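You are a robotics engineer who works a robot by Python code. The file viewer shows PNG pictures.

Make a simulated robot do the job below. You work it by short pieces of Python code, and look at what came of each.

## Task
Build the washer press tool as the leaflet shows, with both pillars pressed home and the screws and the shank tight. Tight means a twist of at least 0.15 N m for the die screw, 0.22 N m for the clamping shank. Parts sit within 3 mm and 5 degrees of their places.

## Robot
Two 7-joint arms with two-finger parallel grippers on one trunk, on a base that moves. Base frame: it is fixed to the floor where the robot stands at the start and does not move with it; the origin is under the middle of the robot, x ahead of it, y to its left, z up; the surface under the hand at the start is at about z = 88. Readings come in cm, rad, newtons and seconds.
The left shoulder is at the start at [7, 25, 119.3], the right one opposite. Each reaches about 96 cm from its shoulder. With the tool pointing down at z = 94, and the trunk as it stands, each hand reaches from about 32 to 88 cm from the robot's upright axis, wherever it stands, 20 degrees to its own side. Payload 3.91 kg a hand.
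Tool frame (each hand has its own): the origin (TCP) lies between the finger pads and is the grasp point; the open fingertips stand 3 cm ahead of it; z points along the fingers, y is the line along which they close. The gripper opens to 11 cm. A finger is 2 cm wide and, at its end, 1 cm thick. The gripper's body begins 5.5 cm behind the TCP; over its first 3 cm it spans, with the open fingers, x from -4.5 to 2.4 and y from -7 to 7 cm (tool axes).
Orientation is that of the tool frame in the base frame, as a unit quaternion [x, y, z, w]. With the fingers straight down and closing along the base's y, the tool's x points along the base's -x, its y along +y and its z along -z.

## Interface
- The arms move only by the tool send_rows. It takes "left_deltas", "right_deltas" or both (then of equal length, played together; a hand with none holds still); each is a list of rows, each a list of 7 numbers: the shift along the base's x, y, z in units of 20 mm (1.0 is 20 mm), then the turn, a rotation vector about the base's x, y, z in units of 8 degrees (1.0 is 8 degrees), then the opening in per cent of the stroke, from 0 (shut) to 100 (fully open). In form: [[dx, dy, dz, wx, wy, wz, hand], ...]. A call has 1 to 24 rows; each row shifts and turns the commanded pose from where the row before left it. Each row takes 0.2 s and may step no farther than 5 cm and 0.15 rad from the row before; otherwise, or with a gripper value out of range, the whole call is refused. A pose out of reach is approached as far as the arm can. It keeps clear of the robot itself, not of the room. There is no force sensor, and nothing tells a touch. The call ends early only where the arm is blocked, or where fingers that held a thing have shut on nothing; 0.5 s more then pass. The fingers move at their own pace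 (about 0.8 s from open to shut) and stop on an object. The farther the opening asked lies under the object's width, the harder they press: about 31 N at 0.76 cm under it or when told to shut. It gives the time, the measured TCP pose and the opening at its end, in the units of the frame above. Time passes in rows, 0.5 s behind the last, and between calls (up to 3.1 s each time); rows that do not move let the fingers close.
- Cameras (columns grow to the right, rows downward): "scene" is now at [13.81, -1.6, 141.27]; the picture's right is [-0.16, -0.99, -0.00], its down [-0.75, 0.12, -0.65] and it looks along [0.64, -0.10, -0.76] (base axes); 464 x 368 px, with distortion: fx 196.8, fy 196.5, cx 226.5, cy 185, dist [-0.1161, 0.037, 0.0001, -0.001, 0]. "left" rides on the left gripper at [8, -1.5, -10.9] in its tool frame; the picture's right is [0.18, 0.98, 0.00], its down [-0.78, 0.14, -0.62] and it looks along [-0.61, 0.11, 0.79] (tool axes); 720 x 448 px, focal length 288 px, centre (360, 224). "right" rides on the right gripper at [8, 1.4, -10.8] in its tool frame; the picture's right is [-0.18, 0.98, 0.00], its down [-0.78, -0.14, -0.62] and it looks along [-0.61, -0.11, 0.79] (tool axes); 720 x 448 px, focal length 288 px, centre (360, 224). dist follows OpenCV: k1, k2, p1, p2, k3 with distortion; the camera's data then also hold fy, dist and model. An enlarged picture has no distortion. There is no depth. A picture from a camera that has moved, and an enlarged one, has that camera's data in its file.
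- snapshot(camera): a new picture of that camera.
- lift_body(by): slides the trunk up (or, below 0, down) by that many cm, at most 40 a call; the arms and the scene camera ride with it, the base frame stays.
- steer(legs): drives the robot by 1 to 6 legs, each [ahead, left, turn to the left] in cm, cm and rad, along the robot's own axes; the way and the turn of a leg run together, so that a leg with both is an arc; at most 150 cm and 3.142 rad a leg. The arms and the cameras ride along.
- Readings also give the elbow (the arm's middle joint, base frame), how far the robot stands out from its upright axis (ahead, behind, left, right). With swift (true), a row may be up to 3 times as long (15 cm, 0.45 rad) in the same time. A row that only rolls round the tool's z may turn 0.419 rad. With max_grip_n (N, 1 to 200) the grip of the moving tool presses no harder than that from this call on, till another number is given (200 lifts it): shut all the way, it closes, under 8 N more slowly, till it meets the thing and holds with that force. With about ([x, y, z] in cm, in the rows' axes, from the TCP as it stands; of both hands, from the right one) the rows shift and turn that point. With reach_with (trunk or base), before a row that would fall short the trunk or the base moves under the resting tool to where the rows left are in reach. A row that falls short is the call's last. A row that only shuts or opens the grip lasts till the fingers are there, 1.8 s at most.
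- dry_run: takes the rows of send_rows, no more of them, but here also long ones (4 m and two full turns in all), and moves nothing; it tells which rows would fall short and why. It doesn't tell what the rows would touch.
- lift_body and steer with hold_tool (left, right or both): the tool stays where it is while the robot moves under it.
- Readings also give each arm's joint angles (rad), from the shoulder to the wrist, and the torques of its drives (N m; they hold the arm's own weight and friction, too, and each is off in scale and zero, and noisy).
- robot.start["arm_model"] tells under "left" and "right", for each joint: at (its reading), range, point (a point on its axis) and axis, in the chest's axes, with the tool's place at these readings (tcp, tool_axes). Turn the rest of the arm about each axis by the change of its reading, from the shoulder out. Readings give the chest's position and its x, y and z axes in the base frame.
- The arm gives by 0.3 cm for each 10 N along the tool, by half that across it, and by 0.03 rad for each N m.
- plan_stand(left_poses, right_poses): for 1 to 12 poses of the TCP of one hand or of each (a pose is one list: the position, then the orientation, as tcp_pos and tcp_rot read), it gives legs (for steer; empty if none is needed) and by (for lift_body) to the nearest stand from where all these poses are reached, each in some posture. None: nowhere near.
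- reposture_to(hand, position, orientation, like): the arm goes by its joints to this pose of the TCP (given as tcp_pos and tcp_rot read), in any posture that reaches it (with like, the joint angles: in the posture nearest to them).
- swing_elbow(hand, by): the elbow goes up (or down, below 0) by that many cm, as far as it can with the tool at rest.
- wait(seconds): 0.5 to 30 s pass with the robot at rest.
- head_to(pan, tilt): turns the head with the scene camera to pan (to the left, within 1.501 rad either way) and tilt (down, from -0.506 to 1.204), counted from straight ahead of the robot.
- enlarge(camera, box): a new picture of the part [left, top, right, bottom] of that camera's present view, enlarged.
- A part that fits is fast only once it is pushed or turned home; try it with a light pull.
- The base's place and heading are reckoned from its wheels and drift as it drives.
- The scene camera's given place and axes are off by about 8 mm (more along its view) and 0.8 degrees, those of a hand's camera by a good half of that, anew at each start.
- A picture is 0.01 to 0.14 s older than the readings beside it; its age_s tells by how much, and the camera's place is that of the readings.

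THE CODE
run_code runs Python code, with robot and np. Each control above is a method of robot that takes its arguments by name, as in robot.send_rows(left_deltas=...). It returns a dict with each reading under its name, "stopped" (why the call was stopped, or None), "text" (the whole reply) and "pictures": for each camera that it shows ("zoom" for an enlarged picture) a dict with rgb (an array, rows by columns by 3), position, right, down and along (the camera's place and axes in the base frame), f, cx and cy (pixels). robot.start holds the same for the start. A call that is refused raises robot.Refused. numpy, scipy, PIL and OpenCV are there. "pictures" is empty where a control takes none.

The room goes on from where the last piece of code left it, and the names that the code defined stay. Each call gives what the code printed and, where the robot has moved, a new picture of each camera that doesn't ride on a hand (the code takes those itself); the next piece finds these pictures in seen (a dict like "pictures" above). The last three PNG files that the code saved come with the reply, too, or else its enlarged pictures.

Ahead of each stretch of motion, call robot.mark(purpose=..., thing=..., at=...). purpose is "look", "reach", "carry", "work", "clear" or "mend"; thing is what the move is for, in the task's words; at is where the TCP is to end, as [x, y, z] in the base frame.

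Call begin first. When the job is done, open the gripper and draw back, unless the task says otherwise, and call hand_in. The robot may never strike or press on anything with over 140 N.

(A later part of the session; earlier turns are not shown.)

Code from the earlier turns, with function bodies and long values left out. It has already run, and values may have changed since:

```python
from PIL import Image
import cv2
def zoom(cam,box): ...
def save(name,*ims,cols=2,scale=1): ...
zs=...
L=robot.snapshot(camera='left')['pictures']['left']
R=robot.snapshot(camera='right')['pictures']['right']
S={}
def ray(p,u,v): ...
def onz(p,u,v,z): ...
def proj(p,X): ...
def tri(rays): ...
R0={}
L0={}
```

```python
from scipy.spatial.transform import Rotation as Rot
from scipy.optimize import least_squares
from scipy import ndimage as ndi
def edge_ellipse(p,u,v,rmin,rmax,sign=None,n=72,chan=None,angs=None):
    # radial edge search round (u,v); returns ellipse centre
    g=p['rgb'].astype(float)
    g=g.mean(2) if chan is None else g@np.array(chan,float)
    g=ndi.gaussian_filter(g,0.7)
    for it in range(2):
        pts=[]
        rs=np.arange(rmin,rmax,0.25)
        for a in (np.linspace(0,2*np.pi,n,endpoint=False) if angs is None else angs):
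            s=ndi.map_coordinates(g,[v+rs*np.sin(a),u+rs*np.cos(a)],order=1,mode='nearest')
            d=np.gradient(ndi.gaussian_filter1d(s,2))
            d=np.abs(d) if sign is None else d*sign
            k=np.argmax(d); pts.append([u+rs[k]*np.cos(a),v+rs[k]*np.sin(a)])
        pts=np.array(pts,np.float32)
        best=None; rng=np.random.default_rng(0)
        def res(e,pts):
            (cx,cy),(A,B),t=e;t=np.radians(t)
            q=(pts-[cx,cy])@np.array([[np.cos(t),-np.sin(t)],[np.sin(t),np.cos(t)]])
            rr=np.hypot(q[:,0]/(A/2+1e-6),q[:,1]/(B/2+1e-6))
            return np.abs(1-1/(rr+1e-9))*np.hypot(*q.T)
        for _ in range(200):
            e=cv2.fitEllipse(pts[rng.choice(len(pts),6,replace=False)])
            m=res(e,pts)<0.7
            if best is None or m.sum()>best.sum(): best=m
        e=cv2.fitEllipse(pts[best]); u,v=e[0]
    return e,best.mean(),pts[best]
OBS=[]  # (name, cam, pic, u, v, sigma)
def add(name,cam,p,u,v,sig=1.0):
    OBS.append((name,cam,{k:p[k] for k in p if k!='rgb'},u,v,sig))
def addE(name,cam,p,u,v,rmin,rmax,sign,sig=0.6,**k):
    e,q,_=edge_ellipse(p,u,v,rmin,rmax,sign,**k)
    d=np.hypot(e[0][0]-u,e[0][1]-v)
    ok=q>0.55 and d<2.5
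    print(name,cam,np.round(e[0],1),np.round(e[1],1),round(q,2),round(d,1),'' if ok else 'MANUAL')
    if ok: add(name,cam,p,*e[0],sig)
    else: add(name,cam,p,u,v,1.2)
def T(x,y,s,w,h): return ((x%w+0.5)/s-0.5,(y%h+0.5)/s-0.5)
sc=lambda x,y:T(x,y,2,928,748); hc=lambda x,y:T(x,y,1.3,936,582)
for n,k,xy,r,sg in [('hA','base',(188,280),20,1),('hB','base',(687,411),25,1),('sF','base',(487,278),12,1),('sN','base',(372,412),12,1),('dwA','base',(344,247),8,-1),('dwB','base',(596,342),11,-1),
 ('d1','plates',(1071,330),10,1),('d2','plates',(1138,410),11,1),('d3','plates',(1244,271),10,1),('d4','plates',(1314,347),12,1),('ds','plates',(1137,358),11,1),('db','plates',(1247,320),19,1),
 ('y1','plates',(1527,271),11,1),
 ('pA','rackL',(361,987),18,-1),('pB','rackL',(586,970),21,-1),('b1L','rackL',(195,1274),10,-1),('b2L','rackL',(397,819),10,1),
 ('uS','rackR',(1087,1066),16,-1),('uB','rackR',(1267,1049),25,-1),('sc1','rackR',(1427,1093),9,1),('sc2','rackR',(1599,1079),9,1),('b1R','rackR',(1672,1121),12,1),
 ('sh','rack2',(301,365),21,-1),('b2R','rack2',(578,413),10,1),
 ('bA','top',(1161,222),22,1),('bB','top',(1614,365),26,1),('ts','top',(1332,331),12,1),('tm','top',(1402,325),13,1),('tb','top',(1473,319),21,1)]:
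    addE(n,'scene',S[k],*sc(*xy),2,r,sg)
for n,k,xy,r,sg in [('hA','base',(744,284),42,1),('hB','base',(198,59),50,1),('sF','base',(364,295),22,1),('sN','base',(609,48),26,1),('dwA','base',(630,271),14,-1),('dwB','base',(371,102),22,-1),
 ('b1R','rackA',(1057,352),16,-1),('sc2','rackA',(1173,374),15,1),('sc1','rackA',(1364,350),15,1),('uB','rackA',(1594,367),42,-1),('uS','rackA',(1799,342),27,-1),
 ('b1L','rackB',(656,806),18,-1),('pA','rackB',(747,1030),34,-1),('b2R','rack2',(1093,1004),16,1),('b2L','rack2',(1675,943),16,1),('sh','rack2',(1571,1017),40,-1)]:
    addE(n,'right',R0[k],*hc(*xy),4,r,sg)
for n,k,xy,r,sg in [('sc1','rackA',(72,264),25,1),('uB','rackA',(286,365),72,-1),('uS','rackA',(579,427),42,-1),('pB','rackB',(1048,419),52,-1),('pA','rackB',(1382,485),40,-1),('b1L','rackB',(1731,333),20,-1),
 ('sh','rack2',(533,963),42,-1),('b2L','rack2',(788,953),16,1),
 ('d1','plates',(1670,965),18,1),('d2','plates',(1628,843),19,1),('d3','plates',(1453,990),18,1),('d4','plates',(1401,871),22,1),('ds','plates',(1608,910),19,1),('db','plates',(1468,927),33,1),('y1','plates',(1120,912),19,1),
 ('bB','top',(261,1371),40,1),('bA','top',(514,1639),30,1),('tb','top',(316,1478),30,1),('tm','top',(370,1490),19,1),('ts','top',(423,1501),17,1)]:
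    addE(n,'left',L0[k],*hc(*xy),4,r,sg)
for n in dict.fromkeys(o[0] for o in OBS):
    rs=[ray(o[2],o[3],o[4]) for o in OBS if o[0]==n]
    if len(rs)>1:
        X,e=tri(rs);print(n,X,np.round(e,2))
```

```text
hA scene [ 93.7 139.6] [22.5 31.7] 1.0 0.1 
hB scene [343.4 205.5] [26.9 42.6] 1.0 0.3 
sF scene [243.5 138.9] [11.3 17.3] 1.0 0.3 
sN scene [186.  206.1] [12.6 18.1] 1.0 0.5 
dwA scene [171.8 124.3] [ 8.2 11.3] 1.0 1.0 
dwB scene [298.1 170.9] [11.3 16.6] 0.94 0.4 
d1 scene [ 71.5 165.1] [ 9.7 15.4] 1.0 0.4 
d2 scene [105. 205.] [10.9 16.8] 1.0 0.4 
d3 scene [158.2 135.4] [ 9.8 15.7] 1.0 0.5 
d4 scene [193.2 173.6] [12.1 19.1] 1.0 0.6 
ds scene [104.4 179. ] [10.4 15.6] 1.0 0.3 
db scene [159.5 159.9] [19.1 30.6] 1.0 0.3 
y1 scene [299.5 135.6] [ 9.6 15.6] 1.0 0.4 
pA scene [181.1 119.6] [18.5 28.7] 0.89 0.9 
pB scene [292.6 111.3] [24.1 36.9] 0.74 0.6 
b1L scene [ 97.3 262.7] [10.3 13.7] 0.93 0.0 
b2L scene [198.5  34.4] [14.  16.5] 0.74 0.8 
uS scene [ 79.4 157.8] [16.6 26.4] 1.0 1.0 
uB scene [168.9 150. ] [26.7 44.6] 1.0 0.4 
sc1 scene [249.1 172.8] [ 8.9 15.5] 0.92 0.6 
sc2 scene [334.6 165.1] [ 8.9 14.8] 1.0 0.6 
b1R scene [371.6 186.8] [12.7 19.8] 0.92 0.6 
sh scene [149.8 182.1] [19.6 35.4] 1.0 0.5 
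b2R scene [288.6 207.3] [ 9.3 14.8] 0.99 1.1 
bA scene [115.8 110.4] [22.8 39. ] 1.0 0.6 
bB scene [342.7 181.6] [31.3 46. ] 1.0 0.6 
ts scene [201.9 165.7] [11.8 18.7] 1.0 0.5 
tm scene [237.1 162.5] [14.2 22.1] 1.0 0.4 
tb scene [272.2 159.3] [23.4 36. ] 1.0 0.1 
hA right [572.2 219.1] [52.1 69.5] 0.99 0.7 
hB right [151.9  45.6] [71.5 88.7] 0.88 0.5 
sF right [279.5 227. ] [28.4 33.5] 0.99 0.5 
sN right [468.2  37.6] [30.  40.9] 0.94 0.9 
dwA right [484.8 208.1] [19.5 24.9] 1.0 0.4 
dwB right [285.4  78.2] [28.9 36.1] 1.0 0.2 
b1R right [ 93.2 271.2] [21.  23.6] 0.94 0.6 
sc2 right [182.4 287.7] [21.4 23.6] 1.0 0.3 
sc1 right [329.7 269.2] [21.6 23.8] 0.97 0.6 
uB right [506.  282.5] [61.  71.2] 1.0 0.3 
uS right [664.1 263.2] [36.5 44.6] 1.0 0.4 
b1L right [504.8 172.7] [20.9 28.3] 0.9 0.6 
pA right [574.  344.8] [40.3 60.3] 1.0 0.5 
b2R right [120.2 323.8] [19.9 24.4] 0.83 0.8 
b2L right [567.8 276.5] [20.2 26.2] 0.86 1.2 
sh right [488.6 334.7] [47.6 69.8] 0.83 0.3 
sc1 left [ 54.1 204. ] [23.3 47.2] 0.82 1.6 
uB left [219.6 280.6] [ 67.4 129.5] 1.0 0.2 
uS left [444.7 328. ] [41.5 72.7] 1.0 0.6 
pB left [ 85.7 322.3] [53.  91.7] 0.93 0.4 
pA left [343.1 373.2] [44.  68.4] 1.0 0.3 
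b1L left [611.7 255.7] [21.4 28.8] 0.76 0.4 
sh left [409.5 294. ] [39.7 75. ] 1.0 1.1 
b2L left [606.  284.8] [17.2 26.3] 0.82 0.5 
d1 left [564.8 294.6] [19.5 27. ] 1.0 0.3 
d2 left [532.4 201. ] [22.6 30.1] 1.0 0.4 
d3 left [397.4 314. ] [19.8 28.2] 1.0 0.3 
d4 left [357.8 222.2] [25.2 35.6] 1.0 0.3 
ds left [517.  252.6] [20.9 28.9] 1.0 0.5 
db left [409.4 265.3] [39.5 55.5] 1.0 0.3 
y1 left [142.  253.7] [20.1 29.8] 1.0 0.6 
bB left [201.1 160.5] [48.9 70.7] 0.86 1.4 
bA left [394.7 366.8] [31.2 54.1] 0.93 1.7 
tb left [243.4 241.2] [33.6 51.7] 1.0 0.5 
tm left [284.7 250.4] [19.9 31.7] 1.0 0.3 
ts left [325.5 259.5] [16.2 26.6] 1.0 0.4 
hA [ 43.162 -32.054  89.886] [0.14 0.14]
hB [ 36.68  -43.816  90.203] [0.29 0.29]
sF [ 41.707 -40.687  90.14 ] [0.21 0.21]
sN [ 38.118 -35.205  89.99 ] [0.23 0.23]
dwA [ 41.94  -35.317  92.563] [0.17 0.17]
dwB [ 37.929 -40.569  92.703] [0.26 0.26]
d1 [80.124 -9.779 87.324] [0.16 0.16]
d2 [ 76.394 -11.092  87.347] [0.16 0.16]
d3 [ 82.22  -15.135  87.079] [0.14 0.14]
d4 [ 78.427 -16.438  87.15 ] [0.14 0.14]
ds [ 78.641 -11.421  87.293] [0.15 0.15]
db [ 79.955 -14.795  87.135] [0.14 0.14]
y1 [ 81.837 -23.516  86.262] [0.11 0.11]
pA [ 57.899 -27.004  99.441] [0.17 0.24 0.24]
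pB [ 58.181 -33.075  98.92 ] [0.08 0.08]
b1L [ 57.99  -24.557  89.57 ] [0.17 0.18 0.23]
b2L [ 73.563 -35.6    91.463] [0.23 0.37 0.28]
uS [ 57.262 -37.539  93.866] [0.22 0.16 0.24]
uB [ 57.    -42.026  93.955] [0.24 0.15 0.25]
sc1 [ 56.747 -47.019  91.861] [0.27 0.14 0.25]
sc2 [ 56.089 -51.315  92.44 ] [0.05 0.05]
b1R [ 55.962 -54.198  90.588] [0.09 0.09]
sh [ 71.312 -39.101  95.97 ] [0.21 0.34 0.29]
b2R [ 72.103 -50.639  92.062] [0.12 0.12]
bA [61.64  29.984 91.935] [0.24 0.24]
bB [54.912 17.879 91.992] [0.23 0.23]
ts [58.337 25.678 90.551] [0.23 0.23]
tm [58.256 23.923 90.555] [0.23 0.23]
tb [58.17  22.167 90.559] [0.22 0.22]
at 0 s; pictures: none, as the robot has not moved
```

```python
CAL={c:np.zeros(6) for c in ('scene','left','right')}
def corr(p,c):
    if isinstance(c,str): c=CAL[c]
    M=np.stack([p['right'],p['down'],p['along']],1)
    U,_,Vt=np.linalg.svd(M);M=U@Vt
    M2=M@Rot.from_rotvec(c[3:6]).as_matrix()
    q=dict(p);q['position']=np.array(p['position'])+M@c[:3];q['right'],q['down'],q['along']=M2.T
    return q
LEVEL=[['d1','d2','d3','d4','ds','db'],['hA','hB','sF','sN'],['ts','tm','tb'],['bA','bB'],['b1L','b1R'],['b2L','b2R'],['sc1','sc2'],['pA','pB'],['dwA','dwB']]
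P={}
def BA(verbose=True):
    names=[n for n in dict.fromkeys(o[0] for o in OBS) if sum(o[0]==n for o in OBS)>1]
    X0=np.array([tri([ray(corr(o[2],o[1]),o[3],o[4]) for o in OBS if o[0]==n])[0] for n in names])
    cams=list(CAL); ix={n:i for i,n in enumerate(names)}
    def f(x):
        C={c:x[6*i:6*i+6] for i,c in enumerate(cams)};X=x[18:].reshape(-1,3);r=[]
        for n,c,p,u,v,s in OBS:
            if n in ix: r+=list((proj(corr(p,C[c]),X[ix[n]])-[u,v])/s)
        for c in cams:
            k=1 if c=='scene' else .55
            r+=list(C[c][:3]/(np.array([.45,.45,.7])*k))+list(C[c][3:]/(.008*k))
        for g in LEVEL:
            z=np.array([X[ix[n],2] for n in g if n in ix]); r+=list((z-z.mean())/.02)
        return np.array(r)
    s=least_squares(f,np.r_[np.concatenate([CAL[c] for c in cams]),X0.ravel()],loss='soft_l1')
    for i,c in enumerate(cams): CAL[c]=s.x[6*i:6*i+6]
    cov=np.linalg.inv(s.jac.T@s.jac);sd=np.sqrt(np.diag(cov))
    for n in names: P[n]=s.x[18:].reshape(-1,3)[ix[n]]
    if verbose:
        print('cost',s.cost,len(s.fun),np.abs(s.fun).max())
        for i,c in enumerate(cams): print(c,CAL[c][:3],np.degrees(CAL[c][3:]),sd[6*i:6*i+3],np.degrees(sd[6*i+3:6*i+6]))
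        for n in names: print(n,P[n],sd[18+3*ix[n]:21+3*ix[n]])
BA()
```

```text
cost 9.681415838949615 173 2.621041933731192
scene [-0.258 -0.052  0.84 ] [0.15  0.107 0.089] [0.275 0.272 0.436] [0.186 0.163 0.175]
left [-0.006 -0.257  0.179] [ 0.02  -0.149 -0.233] [0.219 0.257 0.396] [0.176 0.169 0.183]
right [-0.029  0.197 -0.668] [-0.158  0.211  0.154] [0.245 0.257 0.405] [0.189 0.267 0.19 ]
hA [ 43.284 -31.632  90.107] [0.354 0.222 0.532]
hB [ 36.859 -43.482  90.119] [0.347 0.285 0.532]
sF [ 41.905 -40.331  90.112] [0.355 0.266 0.532]
sN [ 38.259 -34.779  90.116] [0.342 0.231 0.532]
dwA [ 42.089 -34.9    92.651] [0.348 0.23  0.511]
dwB [ 38.095 -40.196  92.659] [0.342 0.257 0.51 ]
d1 [78.851 -9.712 88.448] [0.607 0.275 0.595]
d2 [ 75.255 -10.982  88.449] [0.572 0.263 0.595]
d3 [ 80.638 -14.856  88.448] [0.625 0.263 0.595]
d4 [ 77.045 -16.126  88.448] [0.589 0.253 0.595]
ds [ 77.384 -11.299  88.448] [0.593 0.266 0.595]
db [ 78.506 -14.539  88.448] [0.604 0.259 0.595]
y1 [ 80.096 -22.88   87.839] [0.652 0.271 0.637]
pA [ 57.758 -26.656  99.815] [0.411 0.207 0.469]
pB [ 57.513 -32.182  99.814] [0.413 0.23  0.47 ]
b1L [ 57.811 -24.26   90.135] [0.425 0.215 0.553]
b2L [ 73.459 -35.331  91.75 ] [0.548 0.28  0.555]
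uS [ 57.257 -37.213  94.11 ] [0.42  0.256 0.512]
uB [ 57.047 -41.732  94.119] [0.422 0.285 0.514]
sc1 [ 56.836 -46.767  91.98 ] [0.429 0.329 0.536]
sc2 [ 56.643 -51.295  91.98 ] [0.434 0.369 0.537]
b1R [ 56.522 -54.227  90.123] [0.441 0.407 0.555]
sh [ 71.287 -38.84   96.193] [0.523 0.287 0.511]
b2R [ 72.81  -50.616  91.749] [0.565 0.394 0.557]
bA [61.147 29.074 92.51 ] [0.469 0.551 0.524]
bB [54.613 17.305 92.517] [0.415 0.437 0.523]
ts [57.938 24.887 91.139] [0.444 0.509 0.534]
tm [57.863 23.178 91.139] [0.442 0.493 0.534]
tb [57.782 21.469 91.14 ] [0.439 0.477 0.534]
at 0 s; pictures: none, as the robot has not moved
```

```python
F0={}
F0['r1']=zoom('right',[200,175,320,250]);F0['r2']=zoom('right',[420,140,540,215])
F0['l1']=zoom('left',[185,145,305,220]);F0['l2']=zoom('left',[415,180,535,255])
save('a.png',*F0.values(),scale=1.3)
Z1=zoom('scene',[365,75,425,140]);Z2=zoom('scene',[175,95,265,155])
save('b.png',Z1,Z2,scale=2)
```

```text
at 0 s; pictures: a.png, b.png
```

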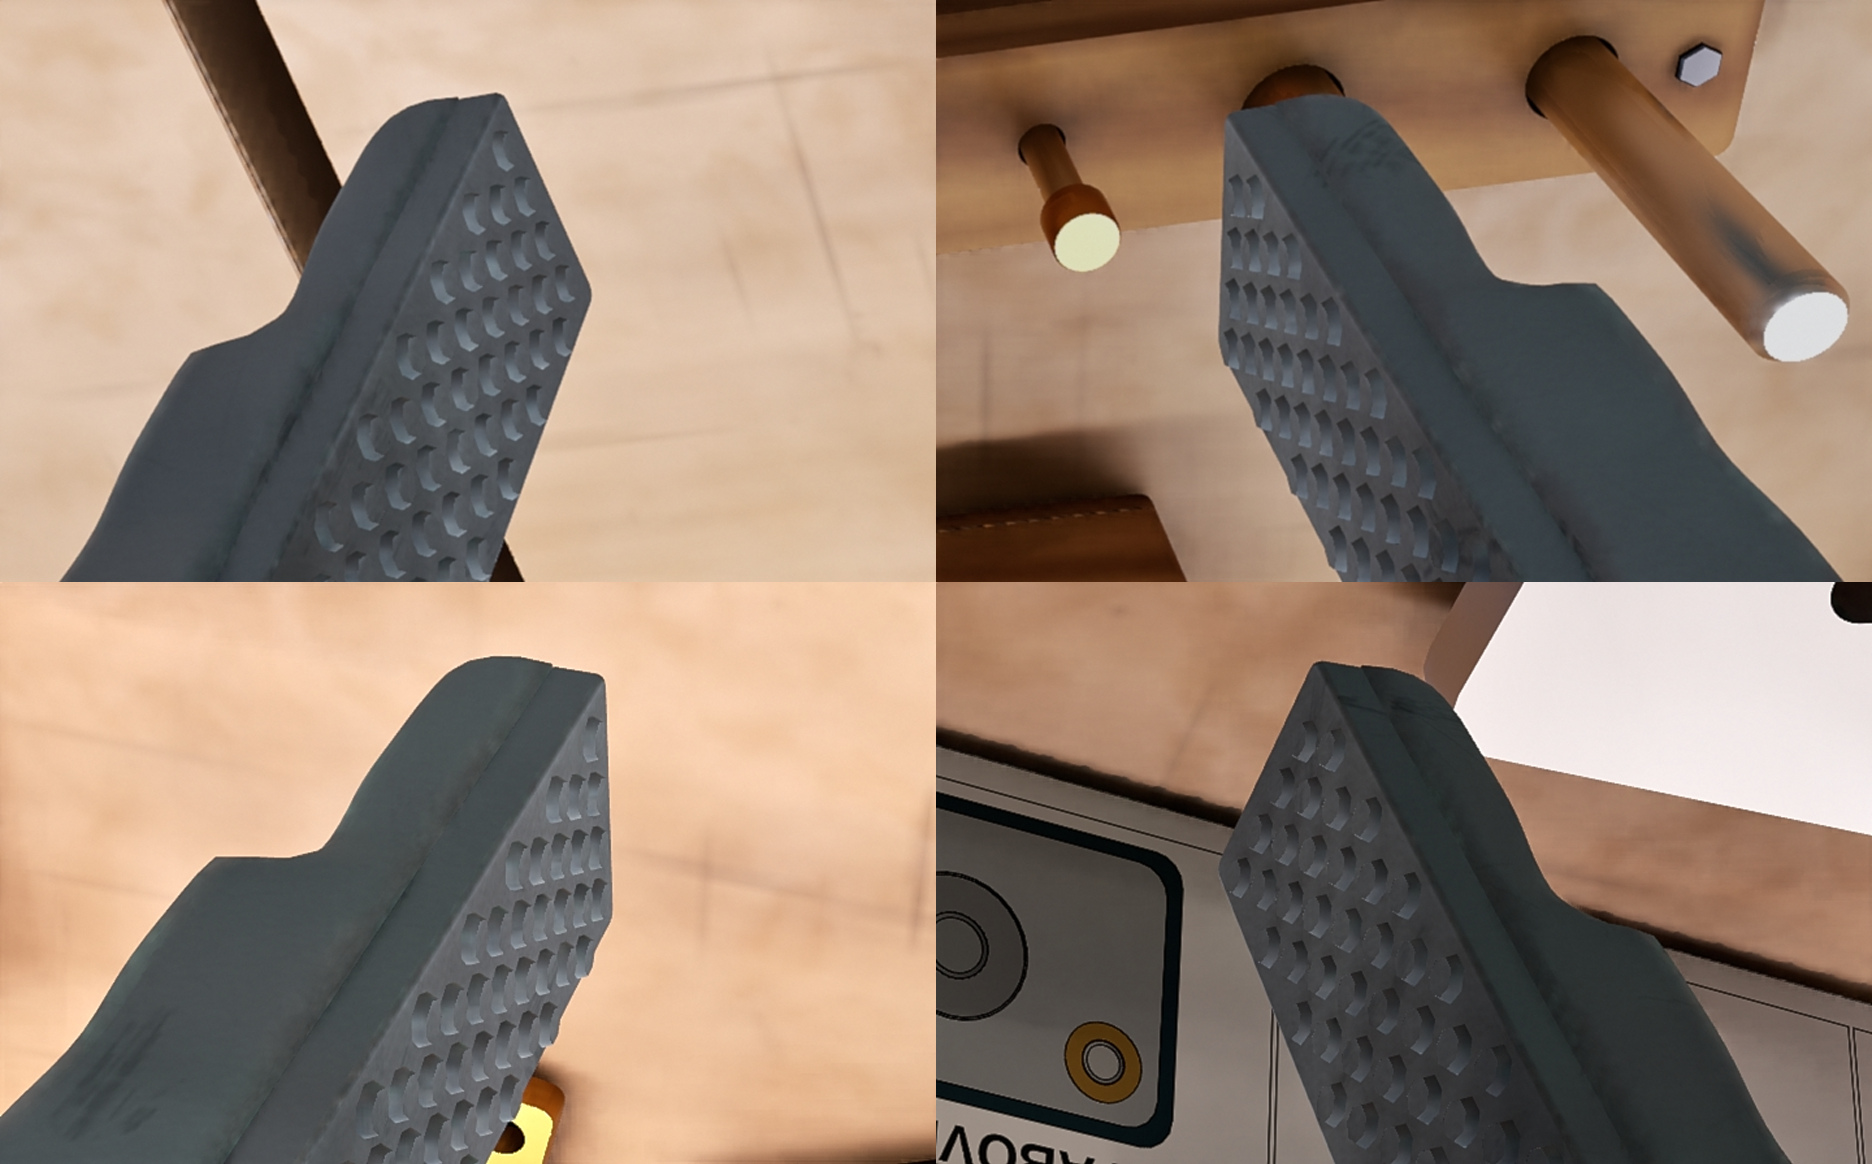

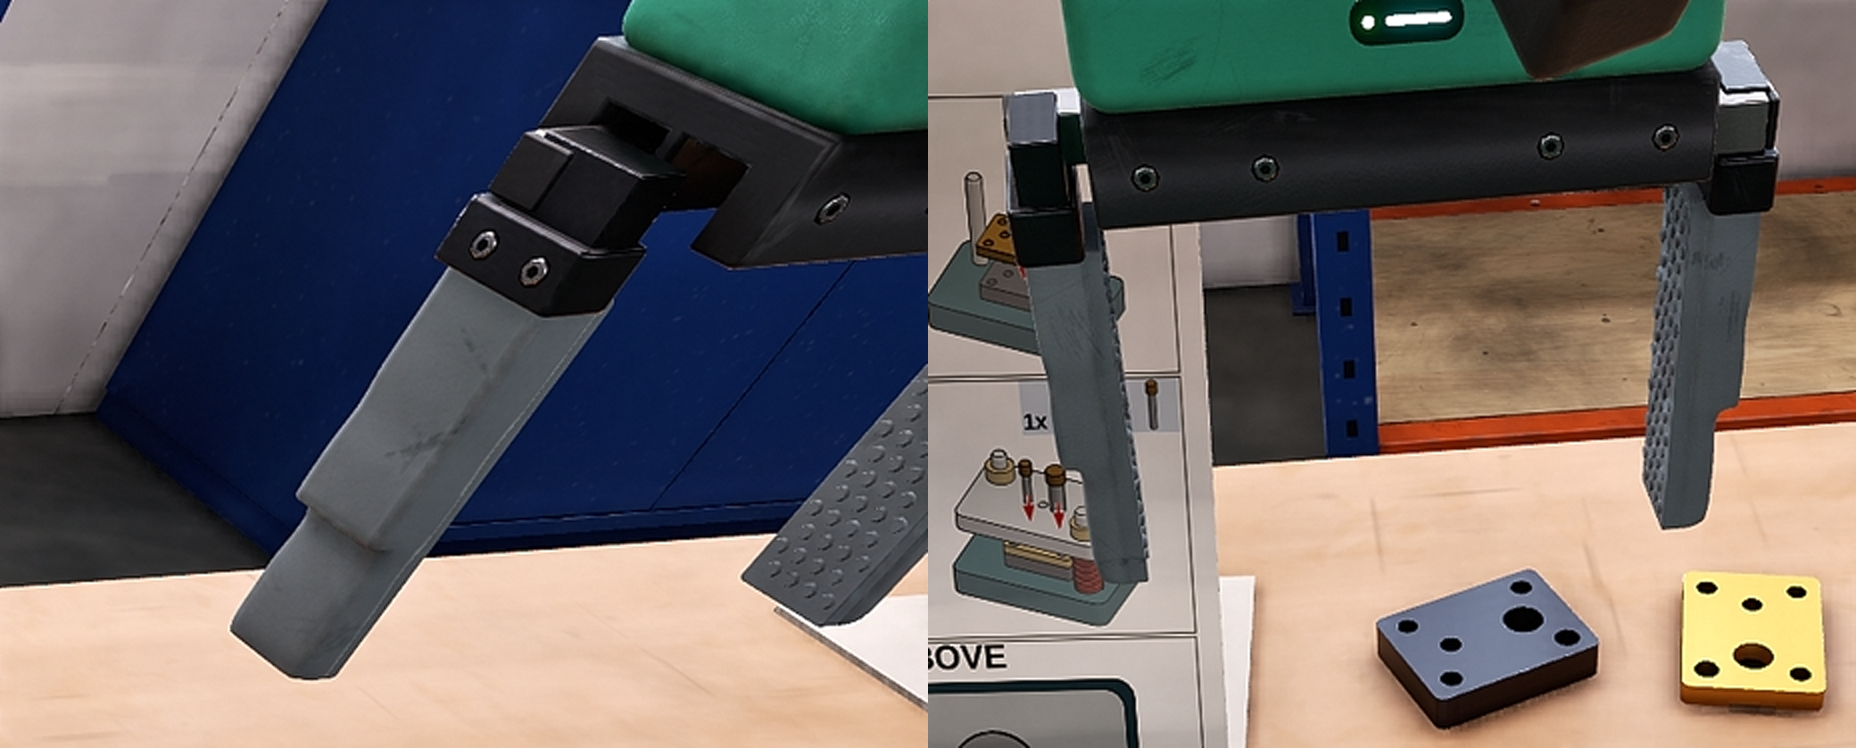

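```python
ST=robot.start
def pose(h,r=None):
    r=r or ST
    return np.array(r[h+'_tcp_pos'],float),Rot.from_quat(r[h+'_tcp_rot'])
def intool(p,h,r=None):
    t,Rr=pose(h,r);q={k:p[k] for k in p if k!='rgb'}
    q['position']=Rr.inv().apply(p['position']-t)
    for k in('right','down','along'):q[k]=Rr.inv().apply(p[k])
    return q
FOBS=[] # cam, pic in tool frame, sx, sy, gap, u, v
for h,k,sy,a,b in [('right','r1',-1,(501,92),(593,295)),('right','r2',1,(1226,113),(1219,355)),('left','l1',-1,(605,674),(613,916)),('left','l2',1,(1317,659),(1218,866))]:
    q=intool(F0[k],h)
    FOBS.append((h,q,1,sy,11.0,*hc(*a),2.0));FOBS.append((h,q,-1,sy,11.0,*hc(*b),2.0))
    for xy in (a,b):
        o,d=ray(corr(q,h),*hc(*xy)); print(h,sy,o+d*(3-o[2])/d[2])
FOBS.append(('scene',intool(Z1,'right'),-1,-1,11.0,*sc(741,578),5.0))
FOBS.append(('scene',intool(Z2,'left'),-1,-1,11.0,*sc(1642,482),5.0))
FOBS.append(('scene',intool(Z2,'left'),1,-1,11.0,*sc(1662,530),5.0))
FOBS.append(('scene',intool(Z2,'left'),1,1,11.0,*sc(1147,581),5.0))
DIST=[('hA','hB',13.416,.03),('bA','bB',13.416,.03)]
FP=np.array([1.0,0,3.0])
def BA(verbose=True):
    global FP
    names=[n for n in dict.fromkeys(o[0] for o in OBS) if sum(o[0]==n for o in OBS)>1]
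    X0=np.array([tri([ray(corr(o[2],o[1]),o[3],o[4]) for o in OBS if o[0]==n])[0] for n in names])
    cams=list(CAL); ix={n:i for i,n in enumerate(names)}
    key=lambda o:(o[1],)+tuple(np.round(o[2]['position'],2))
    views=list(dict.fromkeys(key(o) for o in OBS)); iv={k:i for i,k in enumerate(views)};nv=len(views)
    ob=[o for o in OBS if o[0] in ix]
    oi=np.array([ix[o[0]] for o in ob]);ov=np.array([iv[key(o)] for o in ob]);vp={iv[key(o)]:o for o in OBS}
    uv=np.array([[(o[3]-o[2]['cx'])/o[2]['f'],(o[4]-o[2]['cy'])/o[2]['f']] for o in ob]);w=np.array([o[2]['f']/o[5] for o in ob])
    n0=21+6*nv
    def f(x):
        C={c:x[6*i:6*i+6] for i,c in enumerate(cams)};fp=x[18:21];V=x[21:n0].reshape(-1,6);X=x[n0:].reshape(-1,3)
        qs=[corr(vp[i][2],C[vp[i][1]]+V[i]) for i in range(nv)]
        pos=np.array([q['position'] for q in qs]);M=np.array([[q['right'],q['down'],q['along']] for q in qs])
        d=np.einsum('nij,nj->ni',M[ov],X[oi]-pos[ov])
        r=list(((d[:,:2]/d[:,2:]-uv)*w[:,None]).ravel())
        for h,q,sx,sy,gap,u,v,s in FOBS:
            r+=list((proj(corr(q,C[h]),[sx*fp[0],sy*(gap/2+fp[1]),fp[2]])-[u,v])/s)
        r+=list((fp-[1,0,3])/[.1,.05,.05])
        r+=list((V/[.03,.03,.03,.001,.001,.001]).ravel())
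        for c in cams:
            k=1 if c=='scene' else .55
            r+=list(C[c][:3]/(np.array([.45,.45,.7])*k))+list(C[c][3:]/(.008*k))
        for g in LEVEL:
            z=np.array([X[ix[n],2] for n in g if n in ix]); r+=list((z-z.mean())/.02)
        for a,b,dd,s in DIST: r.append((np.linalg.norm(X[ix[a]]-X[ix[b]])-dd)/s)
        return np.array(r)
    s=least_squares(f,np.r_[np.concatenate([CAL[c] for c in cams]),FP,np.zeros(6*nv),X0.ravel()],loss='soft_l1',x_scale='jac')
    for i,c in enumerate(cams): CAL[c]=s.x[6*i:6*i+6]
    FP=s.x[18:21]
    sd=np.sqrt(np.diag(np.linalg.inv(s.jac.T@s.jac)))
    for n in names: P[n]=s.x[n0:].reshape(-1,3)[ix[n]]
    print('cost',s.cost,len(s.fun),np.abs(s.fun).max(),'FP',FP)
    for i,c in enumerate(cams): print(c,CAL[c][:3],np.degrees(CAL[c][3:]),sd[6*i:6*i+3],np.degrees(sd[6*i+3:6*i+6]))
    if verbose:
        print('finger res',s.fun[2*len(ob):2*len(ob)+2*len(FOBS)])
        for k,v in zip(views,s.x[21:n0].reshape(-1,6)):print(k[0],np.array(k[1:]),v[:3],np.degrees(v[3:]))
        for n in names:
            if verbose is True or n in verbose: print(n,P[n],sd[n0+3*ix[n]:n0+3+3*ix[n]])
BA()
def circ(p,cam,u,v,rmin,rmax,sign,z,**k):
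    e,q,pts=edge_ellipse(p,u,v,rmin,rmax,sign,**k);c=corr(p,cam)
    W=np.array([onz(c,a,b,z)[:2] for a,b in pts])
    s=np.linalg.lstsq(np.c_[2*W,np.ones(len(W))],(W**2).sum(1),rcond=None)[0]
    return s[:2],2*np.sqrt(s[2]+s[:2]@s[:2]),q
for n,k,xy,r,sg in [('hA','base',(744,284),42,1),('hB','base',(198,59),50,1),('sF','base',(364,295),22,1),('sN','base',(609,48),26,1),('dwA','base',(630,271),14,-1),('dwB','base',(371,102),22,-1),('uB','rackA',(1594,367),42,-1),('uS','rackA',(1799,342),27,-1),('pA','rackB',(747,1030),34,-1),('sc2','rackA',(1173,374),15,1)]:
    print(n,circ(R0[k],'right',*hc(*xy),4,r,sg,P[n][2]))
for n,k,xy,r,sg in [('pB','rackB',(1048,419),52,-1),('d1','plates',(1670,965),18,1),('d2','plates',(1628,843),19,1),('d3','plates',(1453,990),18,1),('d4','plates',(1401,871),22,1),('ds','plates',(1608,910),19,1),('db','plates',(1468,927),33,1),('bB','top',(261,1371),40,1),('bA','top',(514,1639),30,1),('tb','top',(316,1478),30,1),('tm','top',(370,1490),19,1),('ts','top',(423,1501),17,1)]:
    print(n,circ(L0[k],'left',*hc(*xy),4,r,sg,P[n][2]))
```

```text
right -1 [ 0.824 -5.428  3.   ]
right -1 [-1.075 -5.418  3.   ]
right 1 [0.848 5.495 3.   ]
right 1 [-1.11   5.494  3.   ]
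left -1 [ 0.906 -5.195  3.   ]
left -1 [-0.952 -5.188  3.   ]
left 1 [0.918 5.584 3.   ]
left 1 [-0.928  5.569  3.   ]
cost 14.327722380371988 220 2.639445165181834 FP [0.959 0.008 3.005]
scene [ 0.021 -0.186  0.675] [0.186 0.068 0.174] [0.101 0.153 0.132] [0.189 0.1   0.086]
left [-0.214 -0.274 -0.207] [-0.043 -0.105 -0.148] [0.036 0.058 0.121] [0.171 0.11  0.078]
right [-0.118  0.111 -0.895] [-0.21   0.298  0.233] [0.055 0.065 0.125] [0.186 0.163 0.085]
finger res [ 0.315  0.005 -0.078  0.078 -0.156  0.699 -0.017 -2.147  0.015 -0.354 -0.243  0.451 -0.049 -0.595  0.162  0.69   0.191 -0.239 -0.171 -0.572 -0.218
 -0.271  0.353 -0.256]
scene [ 13.81  -1.6  141.27] [-0.001  0.004  0.003] [-0.013 -0.004  0.005]
right [ 35.6  -45.35 131.79] [-0.004  0.012 -0.011] [-0.02   0.007  0.016]
left [ 41.77  -7.57 128.97] [ 0.003 -0.006  0.008] [ 0.003  0.001 -0.004]
hA [ 43.094 -31.684  90.545] [0.104 0.061 0.147]
hB [ 36.698 -43.467  90.555] [0.105 0.063 0.147]
sF [ 41.715 -40.335  90.55 ] [0.105 0.063 0.147]
sN [ 38.095 -34.816  90.554] [0.103 0.059 0.147]
dwA [ 41.897 -34.942  93.077] [0.099 0.056 0.144]
dwB [ 37.925 -40.206  93.083] [0.098 0.057 0.144]
d1 [78.465 -9.904 88.976] [0.224 0.067 0.243]
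d2 [ 74.885 -11.165  88.977] [0.205 0.064 0.242]
d3 [ 80.233 -15.02   88.976] [0.234 0.074 0.243]
d4 [ 76.655 -16.279  88.977] [0.215 0.072 0.243]
ds [ 77.003 -11.481  88.977] [0.216 0.066 0.242]
db [ 78.112 -14.703  88.976] [0.222 0.071 0.243]
y1 [ 79.689 -22.997  88.357] [0.307 0.119 0.321]
pA [ 57.47  -26.763 100.231] [0.093 0.048 0.142]
pB [ 57.22  -32.253 100.231] [0.097 0.064 0.145]
b1L [ 57.534 -24.363  90.611] [0.114 0.057 0.17 ]
b2L [ 73.078 -35.377  92.223] [0.143 0.077 0.193]
uS [ 56.968 -37.247  94.549] [0.104 0.061 0.152]
uB [ 56.755 -41.739  94.552] [0.106 0.066 0.154]
sc1 [ 56.542 -46.736  92.423] [0.113 0.079 0.163]
sc2 [ 56.343 -51.233  92.423] [0.116 0.089 0.165]
b1R [ 56.214 -54.135  90.595] [0.124 0.107 0.173]
sh [ 70.91  -38.873  96.633] [0.126 0.072 0.174]
b2R [ 72.402 -50.563  92.219] [0.159 0.109 0.195]
bA [60.886 28.678 93.06 ] [0.121 0.103 0.152]
bB [54.365 16.959 93.068] [0.112 0.09  0.154]
ts [57.684 24.506 91.701] [0.122 0.106 0.156]
tm [57.607 22.806 91.701] [0.121 0.102 0.155]
tb [57.525 21.105 91.701] [0.12  0.098 0.155]
hA (array([ 43.079, -31.704]), np.float64(1.675646735358848), np.float64(0.9861111111111112))
hB (array([ 36.699, -43.468]), np.float64(1.9820286728388434), np.float64(0.875))
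sF (array([ 41.698, -40.341]), np.float64(0.8610330672547851), np.float64(0.9861111111111112))
sN (array([ 38.078, -34.822]), np.float64(0.8668961304957583), np.float64(0.9444444444444444))
dwA (array([ 41.876, -34.953]), np.float64(0.5723295691313932), np.float64(1.0))
dwB (array([ 37.909, -40.209]), np.float64(0.7715609842598896), np.float64(1.0))
uB (array([ 56.739, -41.745]), np.float64(2.0099514113320627), np.float64(1.0))
uS (array([ 56.939, -37.255]), np.float64(1.2145354732935558), np.float64(1.0))
pA (array([ 57.431, -26.782]), np.float64(1.320332411082203), np.float64(1.0))
sc2 (array([ 56.314, -51.232]), np.float64(0.7233099023089037), np.float64(1.0))
pB (array([ 57.244, -32.269]), np.float64(1.6208170677089175), np.float64(0.9305555555555556))
d1 (array([78.482, -9.908]), np.float64(0.8281958656934183), np.float64(1.0))
d2 (array([ 74.899, -11.166]), np.float64(0.8813033250927673), np.float64(1.0))
d3 (array([ 80.25 , -15.026]), np.float64(0.8643452775157369), np.float64(1.0))
d4 (array([ 76.669, -16.285]), np.float64(1.0271392687600032), np.float64(1.0))
ds (array([ 77.017, -11.485]), np.float64(0.8612604410785725), np.float64(1.0))
db (array([ 78.134, -14.708]), np.float64(1.656971487167261), np.float64(1.0))
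bB (array([54.39 , 16.975]), np.float64(2.055036910873067), np.float64(0.8611111111111112))
bA (array([60.909, 28.688]), np.float64(1.7307396760453297), np.float64(0.9305555555555556))
tb (array([57.542, 21.111]), np.float64(1.6199219566767182), np.float64(1.0))
tm (array([57.618, 22.812]), np.float64(0.983352238548785), np.float64(1.0))
ts (array([57.695, 24.513]), np.float64(0.819440000216164), np.float64(1.0))
at 0 s; pictures: none, as the robot has not moved
```

```python
RD=Rot.from_quat([0,1,0,0])
def ori(yaw): return Rot.from_euler('z',yaw,degrees=True)*RD
def ps(p,yaw): return list(map(float,p))+list(map(float,ori(yaw).as_quat()))
sp1=onz(corr(L0['spring'],'left'),*hc(1431,1469),92.3);sp2=onz(corr(L0['top'],'left'),*hc(838,1536),92.3)
print(sp1,sp2)
for h,nm,p,y in [('right','pA',[57.5,-26.8,95.7],0),('right','hB',[36.7,-43.5,95],0),('right','die',[77.5,-13.1,91],20),('right','die',[77.5,-13.1,91],-70),('right','strip',[77,-24,91],-8),('right','key',[70.5,-48,104],-90),('right','sp1',sp1,0),('right','sp2',sp2,0),('right','top',[57.6,22.8,93],-90),
  ('left','hB',[36.7,-43.5,108],0),('left','hB',[36.7,-43.5,96],0),('left','hB',[36.7,-43.5,96],-60),('left','hA',[43,-31.7,96],0),('left','ctr',[39.9,-37.6,99],-90),('left','ctr',[39.9,-37.6,94],0),('left','top',[57.6,22.8,93],-90),('left','die',[77.5,-13.1,91],20)]:
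    r=robot.plan_stand(**{h+'_poses':[ps(p,y)]});print(h,nm,y,r['text'][:200].replace('\n',' | '))
r=robot.dry_run(right_deltas=[[(57.5-43.6)/2,(46.8-26.8)/2,(107-121)/2,0,0,0,35],[0,0,-5.5,0,0,0,35]]);print(r)
```

```text
[43.426  3.269 92.3  ] [56.351 36.231 92.3  ]
right pA 0 legs: [] | by: 0.0
right hB 0 legs: [] | by: 0.0
right die 20 legs: [[7.5, 0.0, 0.0], [0.0, 0.0, 0.262]] | by: 0.0
right die -70 legs: [[7.5, 0.0, 0.0], [0.0, 0.0, 0.262]] | by: 0.0
right strip -8 legs: [[7.5, 0.0, 0.0], [0.0, 0.0, 0.262]] | by: 0.0
right key -90 legs: [[7.5, 0.0, 0.0]] | by: 0.0
right sp1 0 legs: [] | by: 0.0
right sp2 0 legs: [[7.5, 22.5, 0.0]] | by: 0.0
right top -90 legs: [[7.5, 7.5, 0.0]] | by: 0.0
left hB 0 legs: [[0.0, -15.0, 0.0]] | by: 0.0
left hB 0 legs: [[0.0, -15.0, 0.0]] | by: 0.0
left hB -60 legs: [[0.0, -15.0, 0.0]] | by: 0.0
left hA 0 legs: [[0.0, -7.5, 0.0]] | by: 0.0
left ctr -90 legs: [[0.0, -15.0, 0.0]] | by: 0.0
left ctr 0 legs: [[0.0, -15.0, 0.0]] | by: 0.0
left top -90 legs: [] | by: 0.0
left die 20 legs: [[7.5, 0.0, 0.0], [0.0, 0.0, -0.524]] | by: 0.0
{'stopped': None, 'text': 'every row is in reach', 'every row is in reach': '', 'pictures': {}}
at 0 s; pictures: scene
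```

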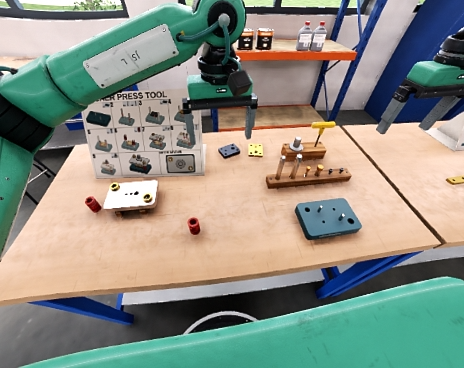

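```python
def dry(h,pts,r=None):
    t,Rr=pose(h,r);rows=[]
    for p,y in pts:
        R2=ori(y);rows.append(list((np.array(p)-t)/2)+list(np.degrees((R2*Rr.inv()).as_rotvec())/8)+[50]);t=np.array(p,float);Rr=R2
    return robot.dry_run(**{h+'_deltas':[[float(v) for v in r] for r in rows]})['text']
for h,nm,p,y in [('right','die',[77.5,-13.1,91],20),('right','die',[77.5,-13.1,100],20),('right','strip',[77,-25,91],-8),('right','key',[70.5,-48,104],-90),('right','key',[70.5,-48,112],90),('right','sp2',sp2,0),('right','top',[57.6,22.8,93],90),
  ('left','hB',[36.7,-43.5,108],0),('left','hB',[36.7,-43.5,96],0),('left','hA',[43,-31.7,96],0),('left','ctr',[39.9,-37.6,99],-90),('left','die',[77.5,-13.1,91],20)]:
    print(h,nm,y,dry(h,[(p,y)]))
print(robot.plan_stand(right_poses=[ps([77.5,-13.1,91],20),ps([70.5,-48,110],90),ps(sp2,30),ps([57.6,22.8,93],90),ps([36.7,-43.5,95],0),ps([39.9,-37.6,99],90)])['text'])
print(robot.plan_stand(right_poses=[ps([77.5,-13.1,91],20),ps([70.5,-48,110],90),ps([36.7,-43.5,95],0)],left_poses=[ps(sp2,0),ps([57.6,22.8,93],-90),ps([39.9,-37.6,99],-90),ps([43,-31.7,96],0)])['text'])
za=zoom('scene',[20,250,240,368]);zb=zoom('scene',[210,230,440,350])
save('a.png',za,zb,scale=2)
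```

```text
right die 20 right hand would fall short: row 1 (row 1: joint 1, 2 at its end (1 is at the shoulder); short by 18.2 cm and 0.105 rad; another posture of the arm reaches the last pose; with reach_with the robot looks for a place from which the rows are in reach)
right die 20 right hand would fall short: row 1 (row 1: joint 1, 2 at its end (1 is at the shoulder); short by 15.3 cm and 0.087 rad; another posture of the arm reaches the last pose; with reach_with the robot looks for a place from which the rows are in reach)
right strip -8 right hand would fall short: row 1 (row 1: joint 1, 2 at its end (1 is at the shoulder); short by 11.6 cm and 0.035 rad; another posture of the arm reaches the last pose; with reach_with the robot looks for a place from which the rows are in reach)
right key -90 every row is in reach
right key 90 right hand would fall short: row 1 (row 1: joint 7 at its end (1 is at the shoulder); short by 21.3 cm and 1.169 rad; another posture of the arm reaches the last pose; with reach_with the robot looks for a place from which the rows are in reach)
right sp2 0 right hand would fall short: row 1 (row 1: the arm would meet the other arm; short by 56.8 cm and 0.0 rad; no clear posture reaches the last pose from here; it does with the base 14.1 cm ahead and 14.1 to the left; with reach_with the robot looks for a place from which the rows are in reach)
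right top 90 right hand would fall short: row 1 (row 1: the arm would meet the other arm; short by 44.1 cm and 0.908 rad; another posture of the arm reaches the last pose; with reach_with the robot looks for a place from which the rows are in reach)
left hB 0 left hand would fall short: row 1 (row 1: joint 2 at its end (1 is at the shoulder); short by 14.7 cm and 0.0 rad; no clear posture reaches the last pose from here; it does with the base 0.0 cm ahead and -20.0 to the left; with reach_with the robot looks for a place from which the rows are in reach)
left hB 0 left hand would fall short: row 1 (row 1: joint 2 at its end (1 is at the shoulder); short by 16.3 cm and 0.0 rad; no clear posture reaches the last pose from here; it does with the base 0.0 cm ahead and -20.0 to the left; with reach_with the robot looks for a place from which the rows are in reach)
left hA 0 left hand would fall short: row 1 (row 1: joint 2 at its end (1 is at the shoulder); short by 2.2 cm and 0.0 rad; no clear posture reaches the last pose from here; it does with the base -7.1 cm ahead and -7.1 to the left; it does with the tool turned by [-0.262, 0.0, 0.0] rad about the base axes; with reach_with the robot looks for a place from which the rows are in reach)
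left ctr -90 left hand would fall short: row 1 (row 1: joint 2 at its end (1 is at the shoulder); short by 9.1 cm and 0.367 rad; no clear posture reaches the last pose from here; it does with the base 0.0 cm ahead and -10.0 to the left; it does with the tool turned by [-0.524, 0.0, 0.0] rad about the base axes; with reach_with the robot looks for a place from which the rows are in reach)
left die 20 left hand would fall short: row 1 (row 1: joint 2 at its end (1 is at the shoulder); short by 4.3 cm and 0.035 rad; no clear posture reaches the last pose from here; it does with the base 7.1 cm ahead and -7.1 to the left; it does with the tool turned by [-0.227, -0.471, 0.0] rad about the base axes; with reach_with the robot looks for a place from which the rows are in reach)
legs: [[7.5, 7.5, 0.0], [0.0, 0.0, 0.262]]
by: 10.0
legs: [[7.5, 0.0, 0.0], [0.0, 0.0, -0.262]]
by: 0.0
at 0 s; pictures: scene, a.png
```

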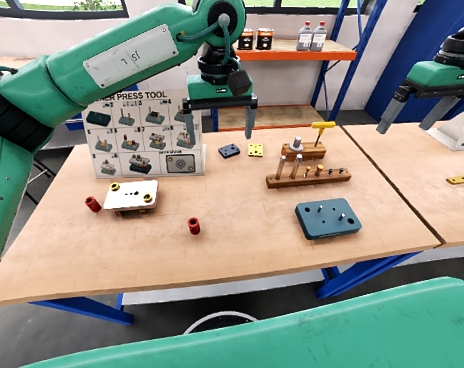

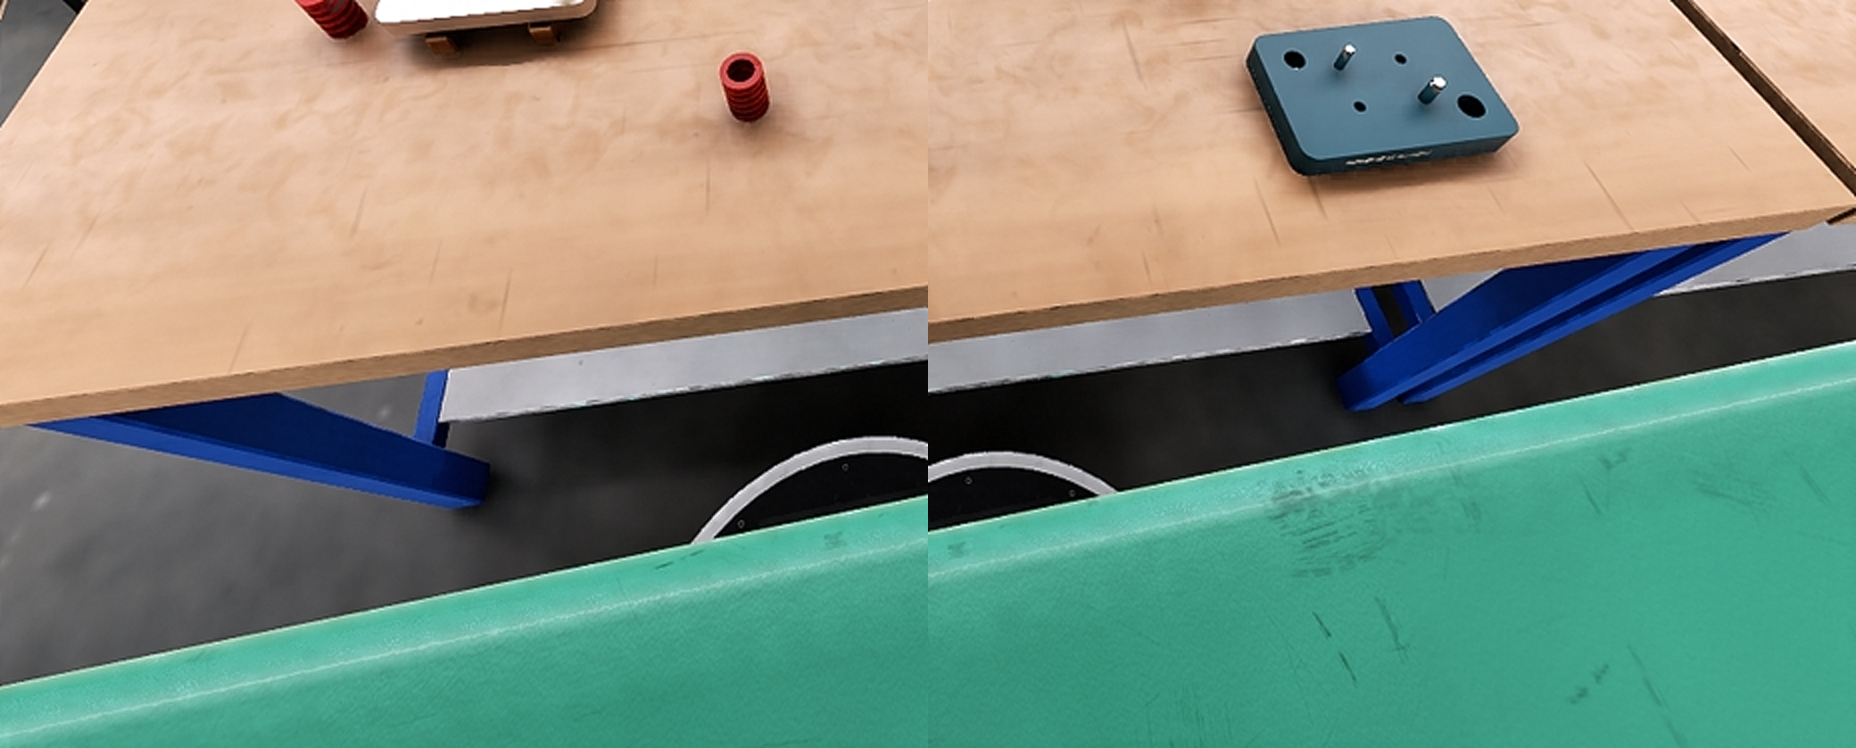

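```python
AM=robot.start['arm_model']
def rotm(a,t):
    K=np.array([[0,-a[2],a[1]],[a[2],0,-a[0]],[-a[1],a[0],0]]);return np.eye(3)+np.sin(t)*K+(1-np.cos(t))*K@K
for h in AM:
    m=AM[h];m['A']=np.array(m['axis']);m['A']/=np.linalg.norm(m['A'],axis=1)[:,None];m['Pt']=np.array(m['point']);m['rg']=np.array(m['range'])
def fk(h,q):
    m=AM[h];Rm=np.eye(3);t=np.zeros(3);pts=[];ax=[]
    for i in range(7):
        pts.append(Rm@m['Pt'][i]+t);ax.append(Rm@m['A'][i])
        Ri=rotm(m['A'][i],q[i]-m['at'][i]);t=t+Rm@(m['Pt'][i]-Ri@m['Pt'][i]);Rm=Rm@Ri
    p=Rm@np.array(m['tcp'])+t;pts=np.array(pts);ax=np.array(ax)
    J=np.r_[np.cross(ax,p-pts).T,ax.T]
    return p,Rm@np.array(m['tool_axes']).T,J,pts
def ik(h,p,Rt,q0,stand=(0,0,0,0)):
    Rz=Rot.from_euler('z',stand[2]);pc=Rz.inv().apply(np.array(p)-[stand[0]+.4,stand[1],119.27+stand[3]]);Rc=(Rz.inv()*Rt).as_matrix()
    rg=AM[h]['rg']
    def f(q):
        a,b,_,pts=fk(h,q)
        mg=np.minimum(q-rg[:,0],rg[:,1]-q)
        return np.r_[(a-pc),30*Rot.from_matrix(b@Rc.T).as_rotvec(),.3*np.maximum(0,.5-mg),.02*(q-q0),.02*max(0,-5-pts[3][2])]
    s=least_squares(f,np.clip(q0,rg[:,0]+1e-3,rg[:,1]-1e-3),bounds=(rg[:,0],rg[:,1]),max_nfev=60)
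    q=s.x;mg=np.minimum(q-rg[:,0],rg[:,1]-q)
    return q,np.linalg.norm(s.fun[:6]),mg.min(),int(mg.argmin())+1
qL=np.array(ST['left_joint angles'])
rng=np.random.default_rng(1)
for k in range(14):
    q0=rng.uniform(*AM['right']['rg'].T);q,e,m,j=ik('right',[57.5,-26.8,107],ori(0),q0)
    if e<.1:print(q,round(m,2),j,fk('right',q)[3][3])
```

```text
[-0.886  2.407  0.795  1.803  2.016 -1.223  0.792] 0.16 2 [ 31.159 -50.508  18.527]
[ 1.899  0.878 -1.839  1.803  1.774 -1.513  0.891] 0.49 6 [ 32.332 -54.326   8.457]
[ 1.879  0.882 -1.812  1.803  1.764 -1.527  0.894] 0.48 6 [ 32.394 -54.408   7.959]
[-0.892  2.403  0.803  1.803 -1.131  1.229 -2.347] 0.16 2 [ 31.183 -50.618  18.339]
[ 1.872  0.883 -1.802  1.803  1.76  -1.532  0.895] 0.47 6 [ 32.415 -54.436   7.785]
[ 1.83   0.888 -1.746  1.803  1.739 -1.561  0.9  ] 0.45 6 [ 32.545 -54.57    6.76 ]
[ 1.885  0.881 -1.82   1.803  1.767 -1.523  0.893] 0.48 6 [ 32.375 -54.384   8.113]
at 0 s; pictures: none, as the robot has not moved
```

```python
qR=np.array([1.88,.88,-1.82,1.8,-1.37,1.52,-2.25])
TP=[('right','pA',[57.5,-26.8,96],0),('right','hB',[36.7,-43.5,95],-20),('right','die',[77.5,-13.1,91],-71),('right','str',[77,-25,91],-195),('right','key',[70.5,-48,108],-90),('right','ctr',[39.9,-37.6,110],-92),
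('left','sp1',[43.4,3.3,93],0),('left','sp2',[56.4,36.2,93],60),('left','top',[57.6,22.8,93],88),('left','ctr',[39.9,-37.6,99],88),('left','hA',[43,-31.7,96],60),('left','hB',[36.7,-43.5,96],0)]
for st in [(0,0,0,0),(8,0,0,0),(8,0,-.26,0),(10,-4,-.15,0),(10,-8,-.1,0),(10,-12,0,0),(10,-15,0,0),(12,-8,-.15,0),(10,-15,0,8)]:
    out=[]
    for h,n,p,y in TP:
        q0=(qR if h=='right' else qL).copy();q0[6]+=np.radians(y)*(-1 if h=='right' else 1)
        q,e,m,j=ik(h,p,ori(y),q0,st);out.append(f"{h[0]}{n}:{m:.2f}(j{j})"+('!%.1f'%e if e>.15 else ''))
    print(st,' '.join(out))
```

```text
(0, 0, 0, 0) rpA:0.66(j6) rhB:0.22(j4) rdie:0.62(j2) rstr:0.67(j6) rkey:0.50(j6) rctr:0.25(j4) lsp1:0.45(j4) lsp2:0.52(j6) ltop:0.50(j6) lctr:0.00(j2)!7.1 lhA:0.00(j2)!2.0 lhB:0.00(j2)!12.3
(8, 0, 0, 0) rpA:0.44(j4) rhB:0.04(j4) rdie:0.70(j6) rstr:0.68(j3) rkey:0.49(j6) rctr:0.05(j4) lsp1:0.25(j4) lsp2:0.46(j4) ltop:0.46(j4) lctr:0.00(j2)!8.1 lhA:0.00(j2)!2.6 lhB:0.00(j2)!13.6
(8, 0, -0.26, 0) rpA:0.65(j4) rhB:0.17(j4) rdie:0.40(j2) rstr:0.60(j2) rkey:0.50(j6) rctr:0.21(j4) lsp1:0.07(j4) lsp2:0.31(j4) ltop:0.27(j4) lctr:0.03(j2) lhA:0.20(j2) lhB:0.00(j2)!4.8
(10, -4, -0.15, 0) rpA:0.50(j4) rhB:0.00(j4) rdie:0.53(j2) rstr:0.70(j6) rkey:0.50(j6) rctr:0.05(j4) lsp1:0.04(j4) lsp2:0.35(j4) ltop:0.29(j4) lctr:0.00(j2)!0.4 lhA:0.15(j2) lhB:0.00(j2)!6.0
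(10, -8, -0.1, 0) rpA:0.47(j4) rhB:0.00(j4)!2.3 rdie:0.52(j2) rstr:0.70(j6) rkey:0.50(j6) rctr:0.00(j4)!0.2 lsp1:0.01(j4) lsp2:0.43(j4) ltop:0.34(j4) lctr:0.03(j2) lhA:0.20(j2) lhB:0.00(j2)!4.5
(10, -12, 0, 0) rpA:0.42(j4) rhB:0.00(j4)!5.3 rdie:0.59(j2) rstr:0.70(j3) rkey:0.50(j6) rctr:0.00(j4)!2.5 lsp1:0.04(j4) lsp2:0.55(j4) ltop:0.43(j4) lctr:0.03(j2) lhA:0.20(j2) lhB:0.00(j2)!4.5
(10, -15, 0, 0) rpA:0.44(j4) rhB:0.00(j4)!5.9 rdie:0.52(j2) rstr:0.70(j3) rkey:0.50(j6) rctr:0.00(j4)!2.4 lsp1:0.01(j4) lsp2:0.60(j4) ltop:0.45(j4) lctr:0.10(j2) lhA:0.27(j2) lhB:0.00(j2)!2.1
(12, -8, -0.15, 0) rpA:0.45(j4) rhB:0.00(j4)!2.9 rdie:0.49(j2) rstr:0.70(j6) rkey:0.50(j6) rctr:0.00(j4)!0.8 lsp1:0.00(j4)!2.1 lsp2:0.36(j4) ltop:0.25(j4) lctr:0.06(j2) lhA:0.22(j2) lhB:0.00(j2)!3.6
(10, -15, 0, 8) rpA:0.49(j4) rhB:0.00(j4)!3.2 rdie:0.48(j2) rstr:0.67(j3) rkey:0.58(j6) rctr:0.00(j4)!4.0 lsp1:0.10(j4) lsp2:0.66(j4) ltop:0.52(j4) lctr:0.10(j2) lhA:0.25(j2) lhB:0.00(j2)!1.2
at 0 s; pictures: none, as the robot has not moved
```

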